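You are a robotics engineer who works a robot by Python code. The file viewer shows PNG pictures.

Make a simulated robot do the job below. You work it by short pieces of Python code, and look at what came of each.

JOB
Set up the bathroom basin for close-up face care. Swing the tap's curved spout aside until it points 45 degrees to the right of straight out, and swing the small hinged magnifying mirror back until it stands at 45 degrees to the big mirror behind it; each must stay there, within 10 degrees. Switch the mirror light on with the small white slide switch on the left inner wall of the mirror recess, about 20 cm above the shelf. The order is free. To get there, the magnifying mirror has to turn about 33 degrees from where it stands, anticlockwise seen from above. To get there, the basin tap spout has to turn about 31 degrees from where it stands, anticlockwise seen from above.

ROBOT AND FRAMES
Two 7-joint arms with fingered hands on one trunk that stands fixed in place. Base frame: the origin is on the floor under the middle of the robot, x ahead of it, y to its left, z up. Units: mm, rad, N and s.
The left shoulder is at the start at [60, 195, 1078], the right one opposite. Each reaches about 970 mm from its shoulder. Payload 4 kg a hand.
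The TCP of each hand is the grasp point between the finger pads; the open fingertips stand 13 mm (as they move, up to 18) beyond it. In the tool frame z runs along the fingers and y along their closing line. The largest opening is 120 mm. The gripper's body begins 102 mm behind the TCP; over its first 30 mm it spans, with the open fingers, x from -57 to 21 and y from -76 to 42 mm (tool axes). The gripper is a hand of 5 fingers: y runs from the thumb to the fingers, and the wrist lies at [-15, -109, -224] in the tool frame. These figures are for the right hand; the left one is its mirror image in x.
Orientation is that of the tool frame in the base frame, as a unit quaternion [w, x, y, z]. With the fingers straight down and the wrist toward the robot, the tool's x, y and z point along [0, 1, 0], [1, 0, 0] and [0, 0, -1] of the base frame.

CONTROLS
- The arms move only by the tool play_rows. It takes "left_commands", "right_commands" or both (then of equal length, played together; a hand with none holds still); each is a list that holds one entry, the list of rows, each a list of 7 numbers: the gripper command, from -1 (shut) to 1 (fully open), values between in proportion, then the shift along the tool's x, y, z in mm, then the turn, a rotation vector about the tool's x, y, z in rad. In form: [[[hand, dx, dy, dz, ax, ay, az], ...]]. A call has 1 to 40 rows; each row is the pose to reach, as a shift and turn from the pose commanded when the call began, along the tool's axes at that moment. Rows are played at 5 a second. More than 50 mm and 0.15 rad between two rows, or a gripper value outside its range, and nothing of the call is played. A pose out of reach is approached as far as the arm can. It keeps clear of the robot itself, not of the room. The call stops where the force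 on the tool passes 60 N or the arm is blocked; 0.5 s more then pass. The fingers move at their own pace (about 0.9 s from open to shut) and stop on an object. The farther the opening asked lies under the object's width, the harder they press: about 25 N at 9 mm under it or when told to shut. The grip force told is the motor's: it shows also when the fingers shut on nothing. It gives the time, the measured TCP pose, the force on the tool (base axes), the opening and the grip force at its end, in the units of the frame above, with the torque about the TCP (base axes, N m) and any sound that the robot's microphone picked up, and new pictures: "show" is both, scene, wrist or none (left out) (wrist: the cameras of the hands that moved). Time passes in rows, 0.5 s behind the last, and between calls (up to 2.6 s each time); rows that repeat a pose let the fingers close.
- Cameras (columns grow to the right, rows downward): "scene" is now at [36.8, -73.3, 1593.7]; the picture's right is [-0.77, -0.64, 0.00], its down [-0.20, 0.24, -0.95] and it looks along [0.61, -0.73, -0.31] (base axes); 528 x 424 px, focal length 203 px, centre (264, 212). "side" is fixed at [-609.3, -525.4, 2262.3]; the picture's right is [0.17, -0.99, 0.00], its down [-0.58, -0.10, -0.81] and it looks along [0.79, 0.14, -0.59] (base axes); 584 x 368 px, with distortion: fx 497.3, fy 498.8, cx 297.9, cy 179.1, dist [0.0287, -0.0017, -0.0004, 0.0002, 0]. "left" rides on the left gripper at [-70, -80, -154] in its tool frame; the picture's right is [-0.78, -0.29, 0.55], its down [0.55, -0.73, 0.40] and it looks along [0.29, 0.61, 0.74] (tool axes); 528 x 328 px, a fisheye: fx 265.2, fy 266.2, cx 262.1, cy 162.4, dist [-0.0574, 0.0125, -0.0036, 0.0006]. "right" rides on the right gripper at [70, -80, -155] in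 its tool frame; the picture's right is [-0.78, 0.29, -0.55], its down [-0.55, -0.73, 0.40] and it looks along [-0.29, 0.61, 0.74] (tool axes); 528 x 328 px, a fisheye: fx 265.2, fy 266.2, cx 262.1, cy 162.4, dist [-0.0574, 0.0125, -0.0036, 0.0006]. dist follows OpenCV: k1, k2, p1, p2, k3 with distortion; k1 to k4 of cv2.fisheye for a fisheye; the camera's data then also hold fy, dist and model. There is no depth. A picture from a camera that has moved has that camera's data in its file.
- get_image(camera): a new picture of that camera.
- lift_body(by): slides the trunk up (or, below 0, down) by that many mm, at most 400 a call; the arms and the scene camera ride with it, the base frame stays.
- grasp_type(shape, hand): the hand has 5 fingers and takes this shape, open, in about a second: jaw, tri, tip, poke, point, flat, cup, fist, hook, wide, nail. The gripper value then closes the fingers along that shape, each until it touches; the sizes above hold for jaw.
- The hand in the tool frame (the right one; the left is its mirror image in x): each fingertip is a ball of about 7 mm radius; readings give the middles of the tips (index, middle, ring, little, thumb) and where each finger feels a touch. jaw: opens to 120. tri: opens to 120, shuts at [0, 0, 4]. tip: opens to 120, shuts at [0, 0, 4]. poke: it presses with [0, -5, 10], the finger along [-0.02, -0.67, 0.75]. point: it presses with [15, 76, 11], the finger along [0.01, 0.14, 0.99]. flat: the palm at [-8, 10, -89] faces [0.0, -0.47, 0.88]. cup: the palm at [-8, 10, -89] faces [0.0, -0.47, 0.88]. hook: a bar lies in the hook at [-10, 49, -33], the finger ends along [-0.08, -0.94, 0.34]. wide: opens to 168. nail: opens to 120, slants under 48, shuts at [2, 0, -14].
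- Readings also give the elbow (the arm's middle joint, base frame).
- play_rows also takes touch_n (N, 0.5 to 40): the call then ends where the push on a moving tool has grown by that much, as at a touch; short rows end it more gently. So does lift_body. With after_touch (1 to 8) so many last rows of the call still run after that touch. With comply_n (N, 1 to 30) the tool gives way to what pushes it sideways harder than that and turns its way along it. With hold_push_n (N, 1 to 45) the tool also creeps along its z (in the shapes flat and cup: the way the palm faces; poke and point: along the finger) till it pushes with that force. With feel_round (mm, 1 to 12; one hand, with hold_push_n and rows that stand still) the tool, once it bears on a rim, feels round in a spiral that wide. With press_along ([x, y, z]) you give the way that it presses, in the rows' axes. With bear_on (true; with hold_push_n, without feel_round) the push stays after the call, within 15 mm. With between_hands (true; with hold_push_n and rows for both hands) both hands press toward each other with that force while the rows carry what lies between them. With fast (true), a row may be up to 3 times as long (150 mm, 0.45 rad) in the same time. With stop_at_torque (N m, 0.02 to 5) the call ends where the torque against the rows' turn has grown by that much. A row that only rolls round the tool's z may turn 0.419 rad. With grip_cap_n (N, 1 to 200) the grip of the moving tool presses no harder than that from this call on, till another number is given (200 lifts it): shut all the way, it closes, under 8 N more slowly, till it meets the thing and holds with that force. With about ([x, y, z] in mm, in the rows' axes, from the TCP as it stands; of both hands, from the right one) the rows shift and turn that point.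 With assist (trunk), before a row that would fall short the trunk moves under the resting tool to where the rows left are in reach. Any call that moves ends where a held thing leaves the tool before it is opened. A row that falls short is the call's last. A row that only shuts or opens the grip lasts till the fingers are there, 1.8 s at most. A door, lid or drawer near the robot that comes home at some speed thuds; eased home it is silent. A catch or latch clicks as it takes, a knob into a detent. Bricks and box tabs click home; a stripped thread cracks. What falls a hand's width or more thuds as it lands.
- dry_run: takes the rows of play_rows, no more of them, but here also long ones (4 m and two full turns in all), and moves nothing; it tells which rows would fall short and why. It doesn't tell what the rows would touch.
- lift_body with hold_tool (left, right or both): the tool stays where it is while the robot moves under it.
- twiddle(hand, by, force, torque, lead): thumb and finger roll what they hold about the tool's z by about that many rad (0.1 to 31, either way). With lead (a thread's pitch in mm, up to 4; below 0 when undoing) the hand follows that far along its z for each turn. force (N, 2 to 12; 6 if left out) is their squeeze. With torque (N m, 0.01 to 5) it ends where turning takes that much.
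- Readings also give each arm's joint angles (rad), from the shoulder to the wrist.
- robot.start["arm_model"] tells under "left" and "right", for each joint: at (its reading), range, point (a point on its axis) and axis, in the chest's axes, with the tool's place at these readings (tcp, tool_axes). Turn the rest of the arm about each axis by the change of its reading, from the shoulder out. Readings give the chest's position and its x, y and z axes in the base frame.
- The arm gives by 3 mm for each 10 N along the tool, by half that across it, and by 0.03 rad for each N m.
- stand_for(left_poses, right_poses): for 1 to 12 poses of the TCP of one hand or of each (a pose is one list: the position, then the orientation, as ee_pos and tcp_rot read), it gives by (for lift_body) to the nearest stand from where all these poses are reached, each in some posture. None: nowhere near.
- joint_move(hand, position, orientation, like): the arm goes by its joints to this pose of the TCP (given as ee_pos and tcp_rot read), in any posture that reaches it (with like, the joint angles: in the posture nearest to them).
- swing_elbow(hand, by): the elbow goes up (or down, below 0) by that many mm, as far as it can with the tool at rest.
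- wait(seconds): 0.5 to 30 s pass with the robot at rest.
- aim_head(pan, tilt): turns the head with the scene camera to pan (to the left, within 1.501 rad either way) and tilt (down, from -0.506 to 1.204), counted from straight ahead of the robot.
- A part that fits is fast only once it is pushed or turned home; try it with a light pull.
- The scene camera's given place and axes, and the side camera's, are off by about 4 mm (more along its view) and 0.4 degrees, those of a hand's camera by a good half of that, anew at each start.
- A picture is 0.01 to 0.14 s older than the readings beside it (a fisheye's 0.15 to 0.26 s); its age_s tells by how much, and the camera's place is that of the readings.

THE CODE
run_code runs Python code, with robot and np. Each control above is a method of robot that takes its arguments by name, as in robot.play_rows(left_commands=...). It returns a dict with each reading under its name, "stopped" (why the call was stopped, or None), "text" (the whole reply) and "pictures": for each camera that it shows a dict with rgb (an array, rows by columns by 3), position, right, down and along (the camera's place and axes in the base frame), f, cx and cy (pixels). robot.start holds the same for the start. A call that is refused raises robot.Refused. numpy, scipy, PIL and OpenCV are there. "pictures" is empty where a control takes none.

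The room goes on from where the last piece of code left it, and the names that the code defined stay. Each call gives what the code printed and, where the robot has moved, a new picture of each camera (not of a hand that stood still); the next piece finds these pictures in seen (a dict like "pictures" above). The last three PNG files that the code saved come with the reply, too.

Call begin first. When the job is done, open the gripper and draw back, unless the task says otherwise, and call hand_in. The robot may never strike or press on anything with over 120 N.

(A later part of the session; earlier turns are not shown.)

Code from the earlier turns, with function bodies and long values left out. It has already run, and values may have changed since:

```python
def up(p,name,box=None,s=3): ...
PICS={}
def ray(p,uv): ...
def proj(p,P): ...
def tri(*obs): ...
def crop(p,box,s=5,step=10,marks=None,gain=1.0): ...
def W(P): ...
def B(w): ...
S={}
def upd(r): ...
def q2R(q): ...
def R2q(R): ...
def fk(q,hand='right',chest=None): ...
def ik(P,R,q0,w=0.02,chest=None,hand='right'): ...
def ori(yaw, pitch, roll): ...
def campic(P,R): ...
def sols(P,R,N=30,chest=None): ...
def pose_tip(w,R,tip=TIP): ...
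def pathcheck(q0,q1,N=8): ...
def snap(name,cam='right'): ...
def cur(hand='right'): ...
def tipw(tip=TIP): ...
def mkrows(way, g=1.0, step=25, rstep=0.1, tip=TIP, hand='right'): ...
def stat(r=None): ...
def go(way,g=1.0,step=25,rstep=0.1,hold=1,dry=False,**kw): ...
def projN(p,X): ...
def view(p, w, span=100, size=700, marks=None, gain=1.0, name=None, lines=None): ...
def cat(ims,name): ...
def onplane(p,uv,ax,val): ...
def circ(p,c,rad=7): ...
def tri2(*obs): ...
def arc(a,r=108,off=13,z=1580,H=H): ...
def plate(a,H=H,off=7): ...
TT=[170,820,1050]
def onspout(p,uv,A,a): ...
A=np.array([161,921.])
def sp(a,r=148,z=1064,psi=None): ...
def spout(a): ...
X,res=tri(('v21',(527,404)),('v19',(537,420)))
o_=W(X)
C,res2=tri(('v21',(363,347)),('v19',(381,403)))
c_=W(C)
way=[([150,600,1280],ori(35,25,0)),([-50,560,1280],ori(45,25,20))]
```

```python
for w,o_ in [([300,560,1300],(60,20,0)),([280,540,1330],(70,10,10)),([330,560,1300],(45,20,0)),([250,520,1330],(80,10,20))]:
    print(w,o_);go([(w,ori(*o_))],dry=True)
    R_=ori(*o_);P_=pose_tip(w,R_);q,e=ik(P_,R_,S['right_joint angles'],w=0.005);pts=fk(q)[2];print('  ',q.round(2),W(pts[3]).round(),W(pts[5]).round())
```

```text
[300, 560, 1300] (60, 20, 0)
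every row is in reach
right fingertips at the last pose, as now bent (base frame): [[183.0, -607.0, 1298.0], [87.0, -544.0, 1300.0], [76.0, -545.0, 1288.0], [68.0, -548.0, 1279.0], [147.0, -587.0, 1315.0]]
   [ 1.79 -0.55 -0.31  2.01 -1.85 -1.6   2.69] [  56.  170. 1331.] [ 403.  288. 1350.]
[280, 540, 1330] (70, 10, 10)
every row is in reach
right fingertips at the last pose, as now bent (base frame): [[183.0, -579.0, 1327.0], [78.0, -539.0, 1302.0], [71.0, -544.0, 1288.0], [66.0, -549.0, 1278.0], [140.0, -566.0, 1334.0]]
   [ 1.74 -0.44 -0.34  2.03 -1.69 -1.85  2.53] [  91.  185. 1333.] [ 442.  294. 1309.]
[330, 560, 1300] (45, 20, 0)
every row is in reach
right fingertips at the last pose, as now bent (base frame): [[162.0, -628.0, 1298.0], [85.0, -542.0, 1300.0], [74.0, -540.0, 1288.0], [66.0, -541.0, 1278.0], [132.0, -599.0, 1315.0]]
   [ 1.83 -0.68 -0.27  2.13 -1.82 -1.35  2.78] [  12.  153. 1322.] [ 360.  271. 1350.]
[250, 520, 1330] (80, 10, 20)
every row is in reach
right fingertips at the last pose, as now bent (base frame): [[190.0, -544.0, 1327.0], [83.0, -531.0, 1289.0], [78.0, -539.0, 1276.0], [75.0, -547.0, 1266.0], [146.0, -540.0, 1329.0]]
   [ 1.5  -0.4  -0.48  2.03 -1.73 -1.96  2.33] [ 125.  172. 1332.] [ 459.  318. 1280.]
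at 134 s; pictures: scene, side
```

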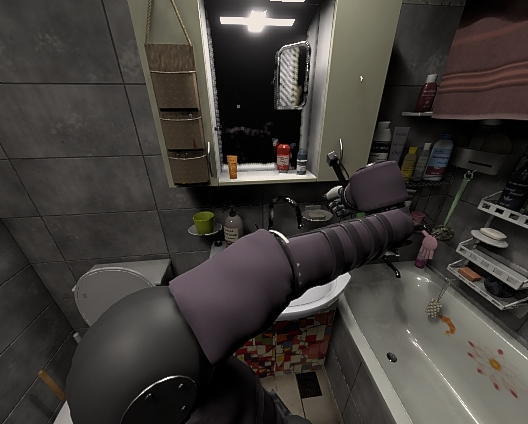

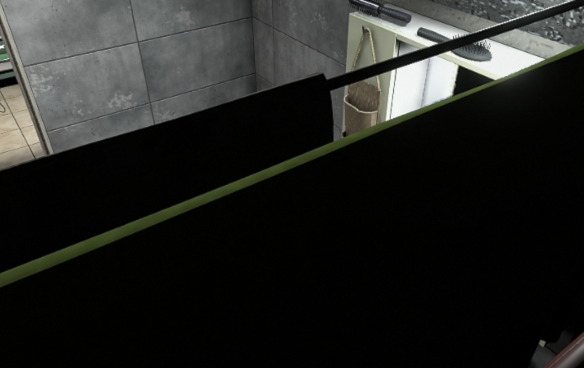

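```python
X,res=tri(('h3',(369,168)),('h8',(381,210)));tw=W(X);print('towel corner',tw.round(),res)
X,res=tri(('h3',(272,97)),('h8',(276,134)));print('shirt',W(X).round(),res)
if tw[0]>560 or tw[2]>1470:
    r=go([([290,565,1290],ori(55,22,0))],step=12,touch_n=4)
    r=upd(robot.grasp_type(shape='jaw',hand='right'));stat(r)
    r=upd(robot.wait(seconds=3))
    r=upd(robot.aim_head(pan=-0.785,tilt=0.15));PICS['hf']=r['pictures']['scene']
    snap('rf');print(S['right_width'],S['left_width'])
    cat([view('hf',[140,880,1480],800,750,lines=[(plate(45),(0,255,0))]),view('rf',[120,880,1230],800,750,gain=1.4,lines=[(spout(45),(0,255,0))])],'a.png')
```

```text
towel corner [ 650.  286. 1549.] [array([ 1.3, -0.1]), array([-1.3, -0. ])]
shirt [ 571.  607. 1761.] [array([-4. , -1.3]), array([3.7, 1.1])]
stop: None | tip [ 289.1  564.3 1290.2] F [-0.4 -1.4  0.1] q [1.758, -0.656, -0.3, 2.105, -1.88, -1.459, 2.709] elb [  30.  149. 1324.]
   right joints allow a turn about the tool's z of [0.175, -3.142]
stop: None | tip [ 288.7  563.7 1288.7] F [ 0.3  0.8 -0.9] q [1.758, -0.656, -0.302, 2.107, -1.88, -1.461, 2.707] elb [  30.  149. 1324.]
113.2 119.6
at 145 s; pictures: scene, right, side, a.png
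```

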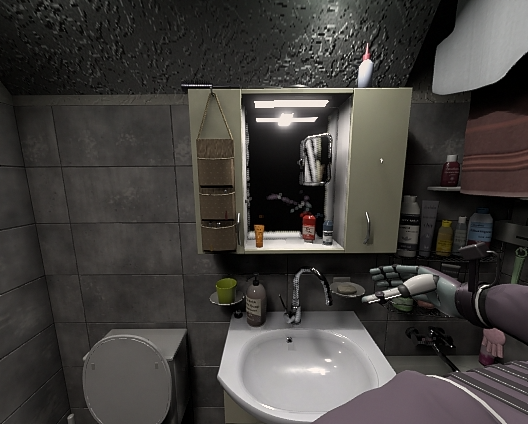

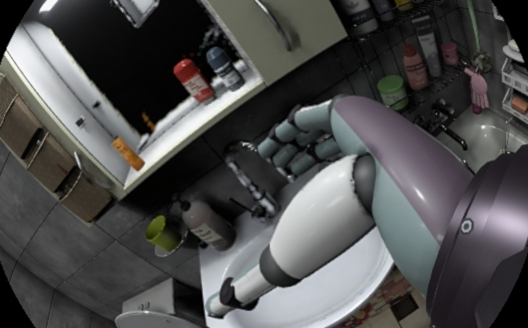

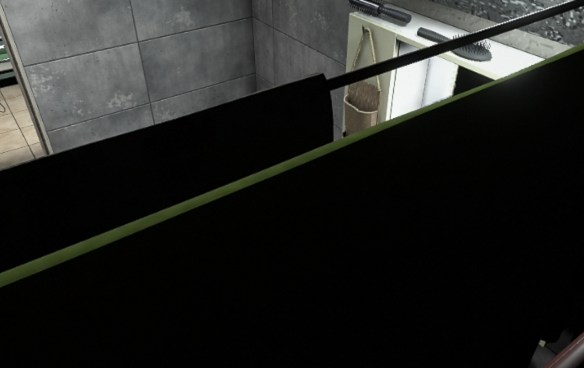

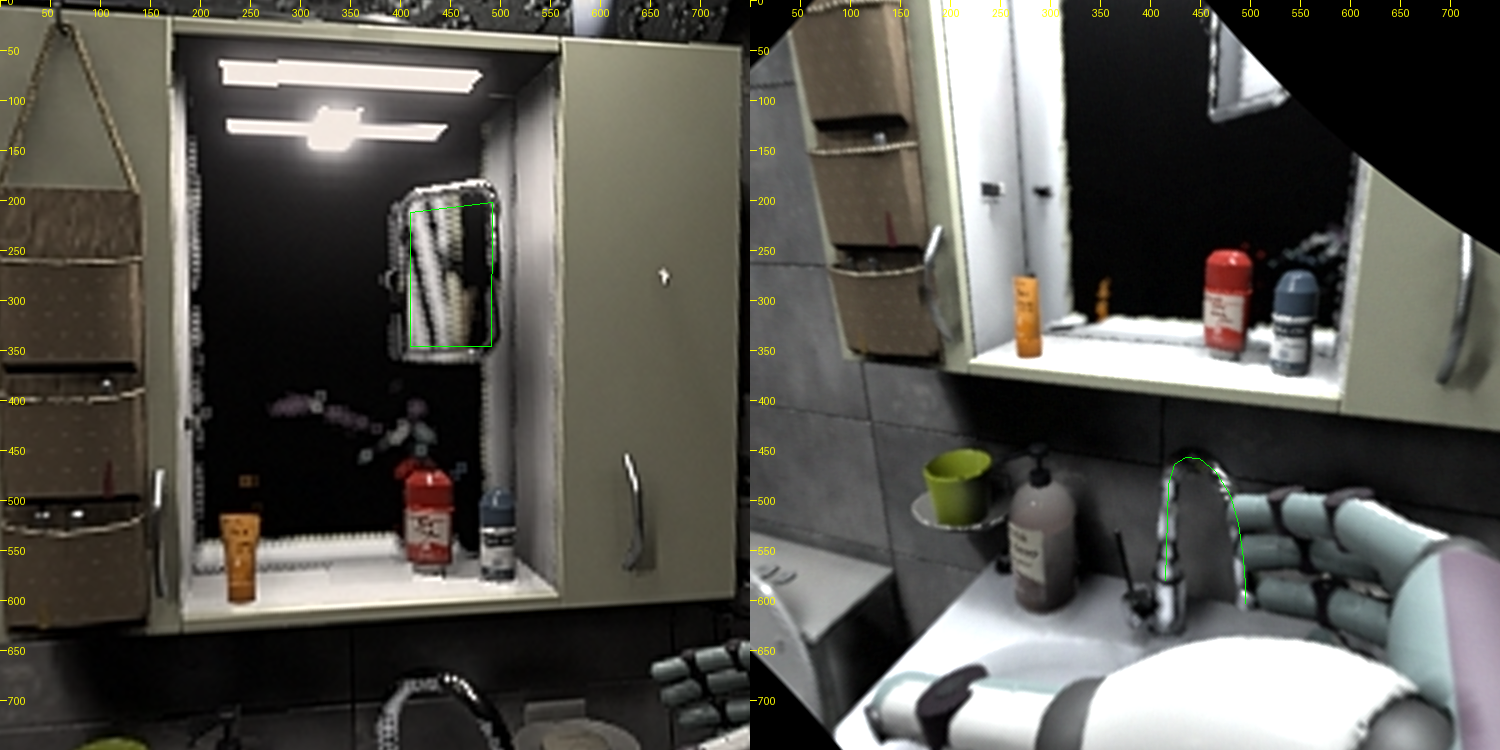

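Request:
hand_in()

```text
Handed in.
```

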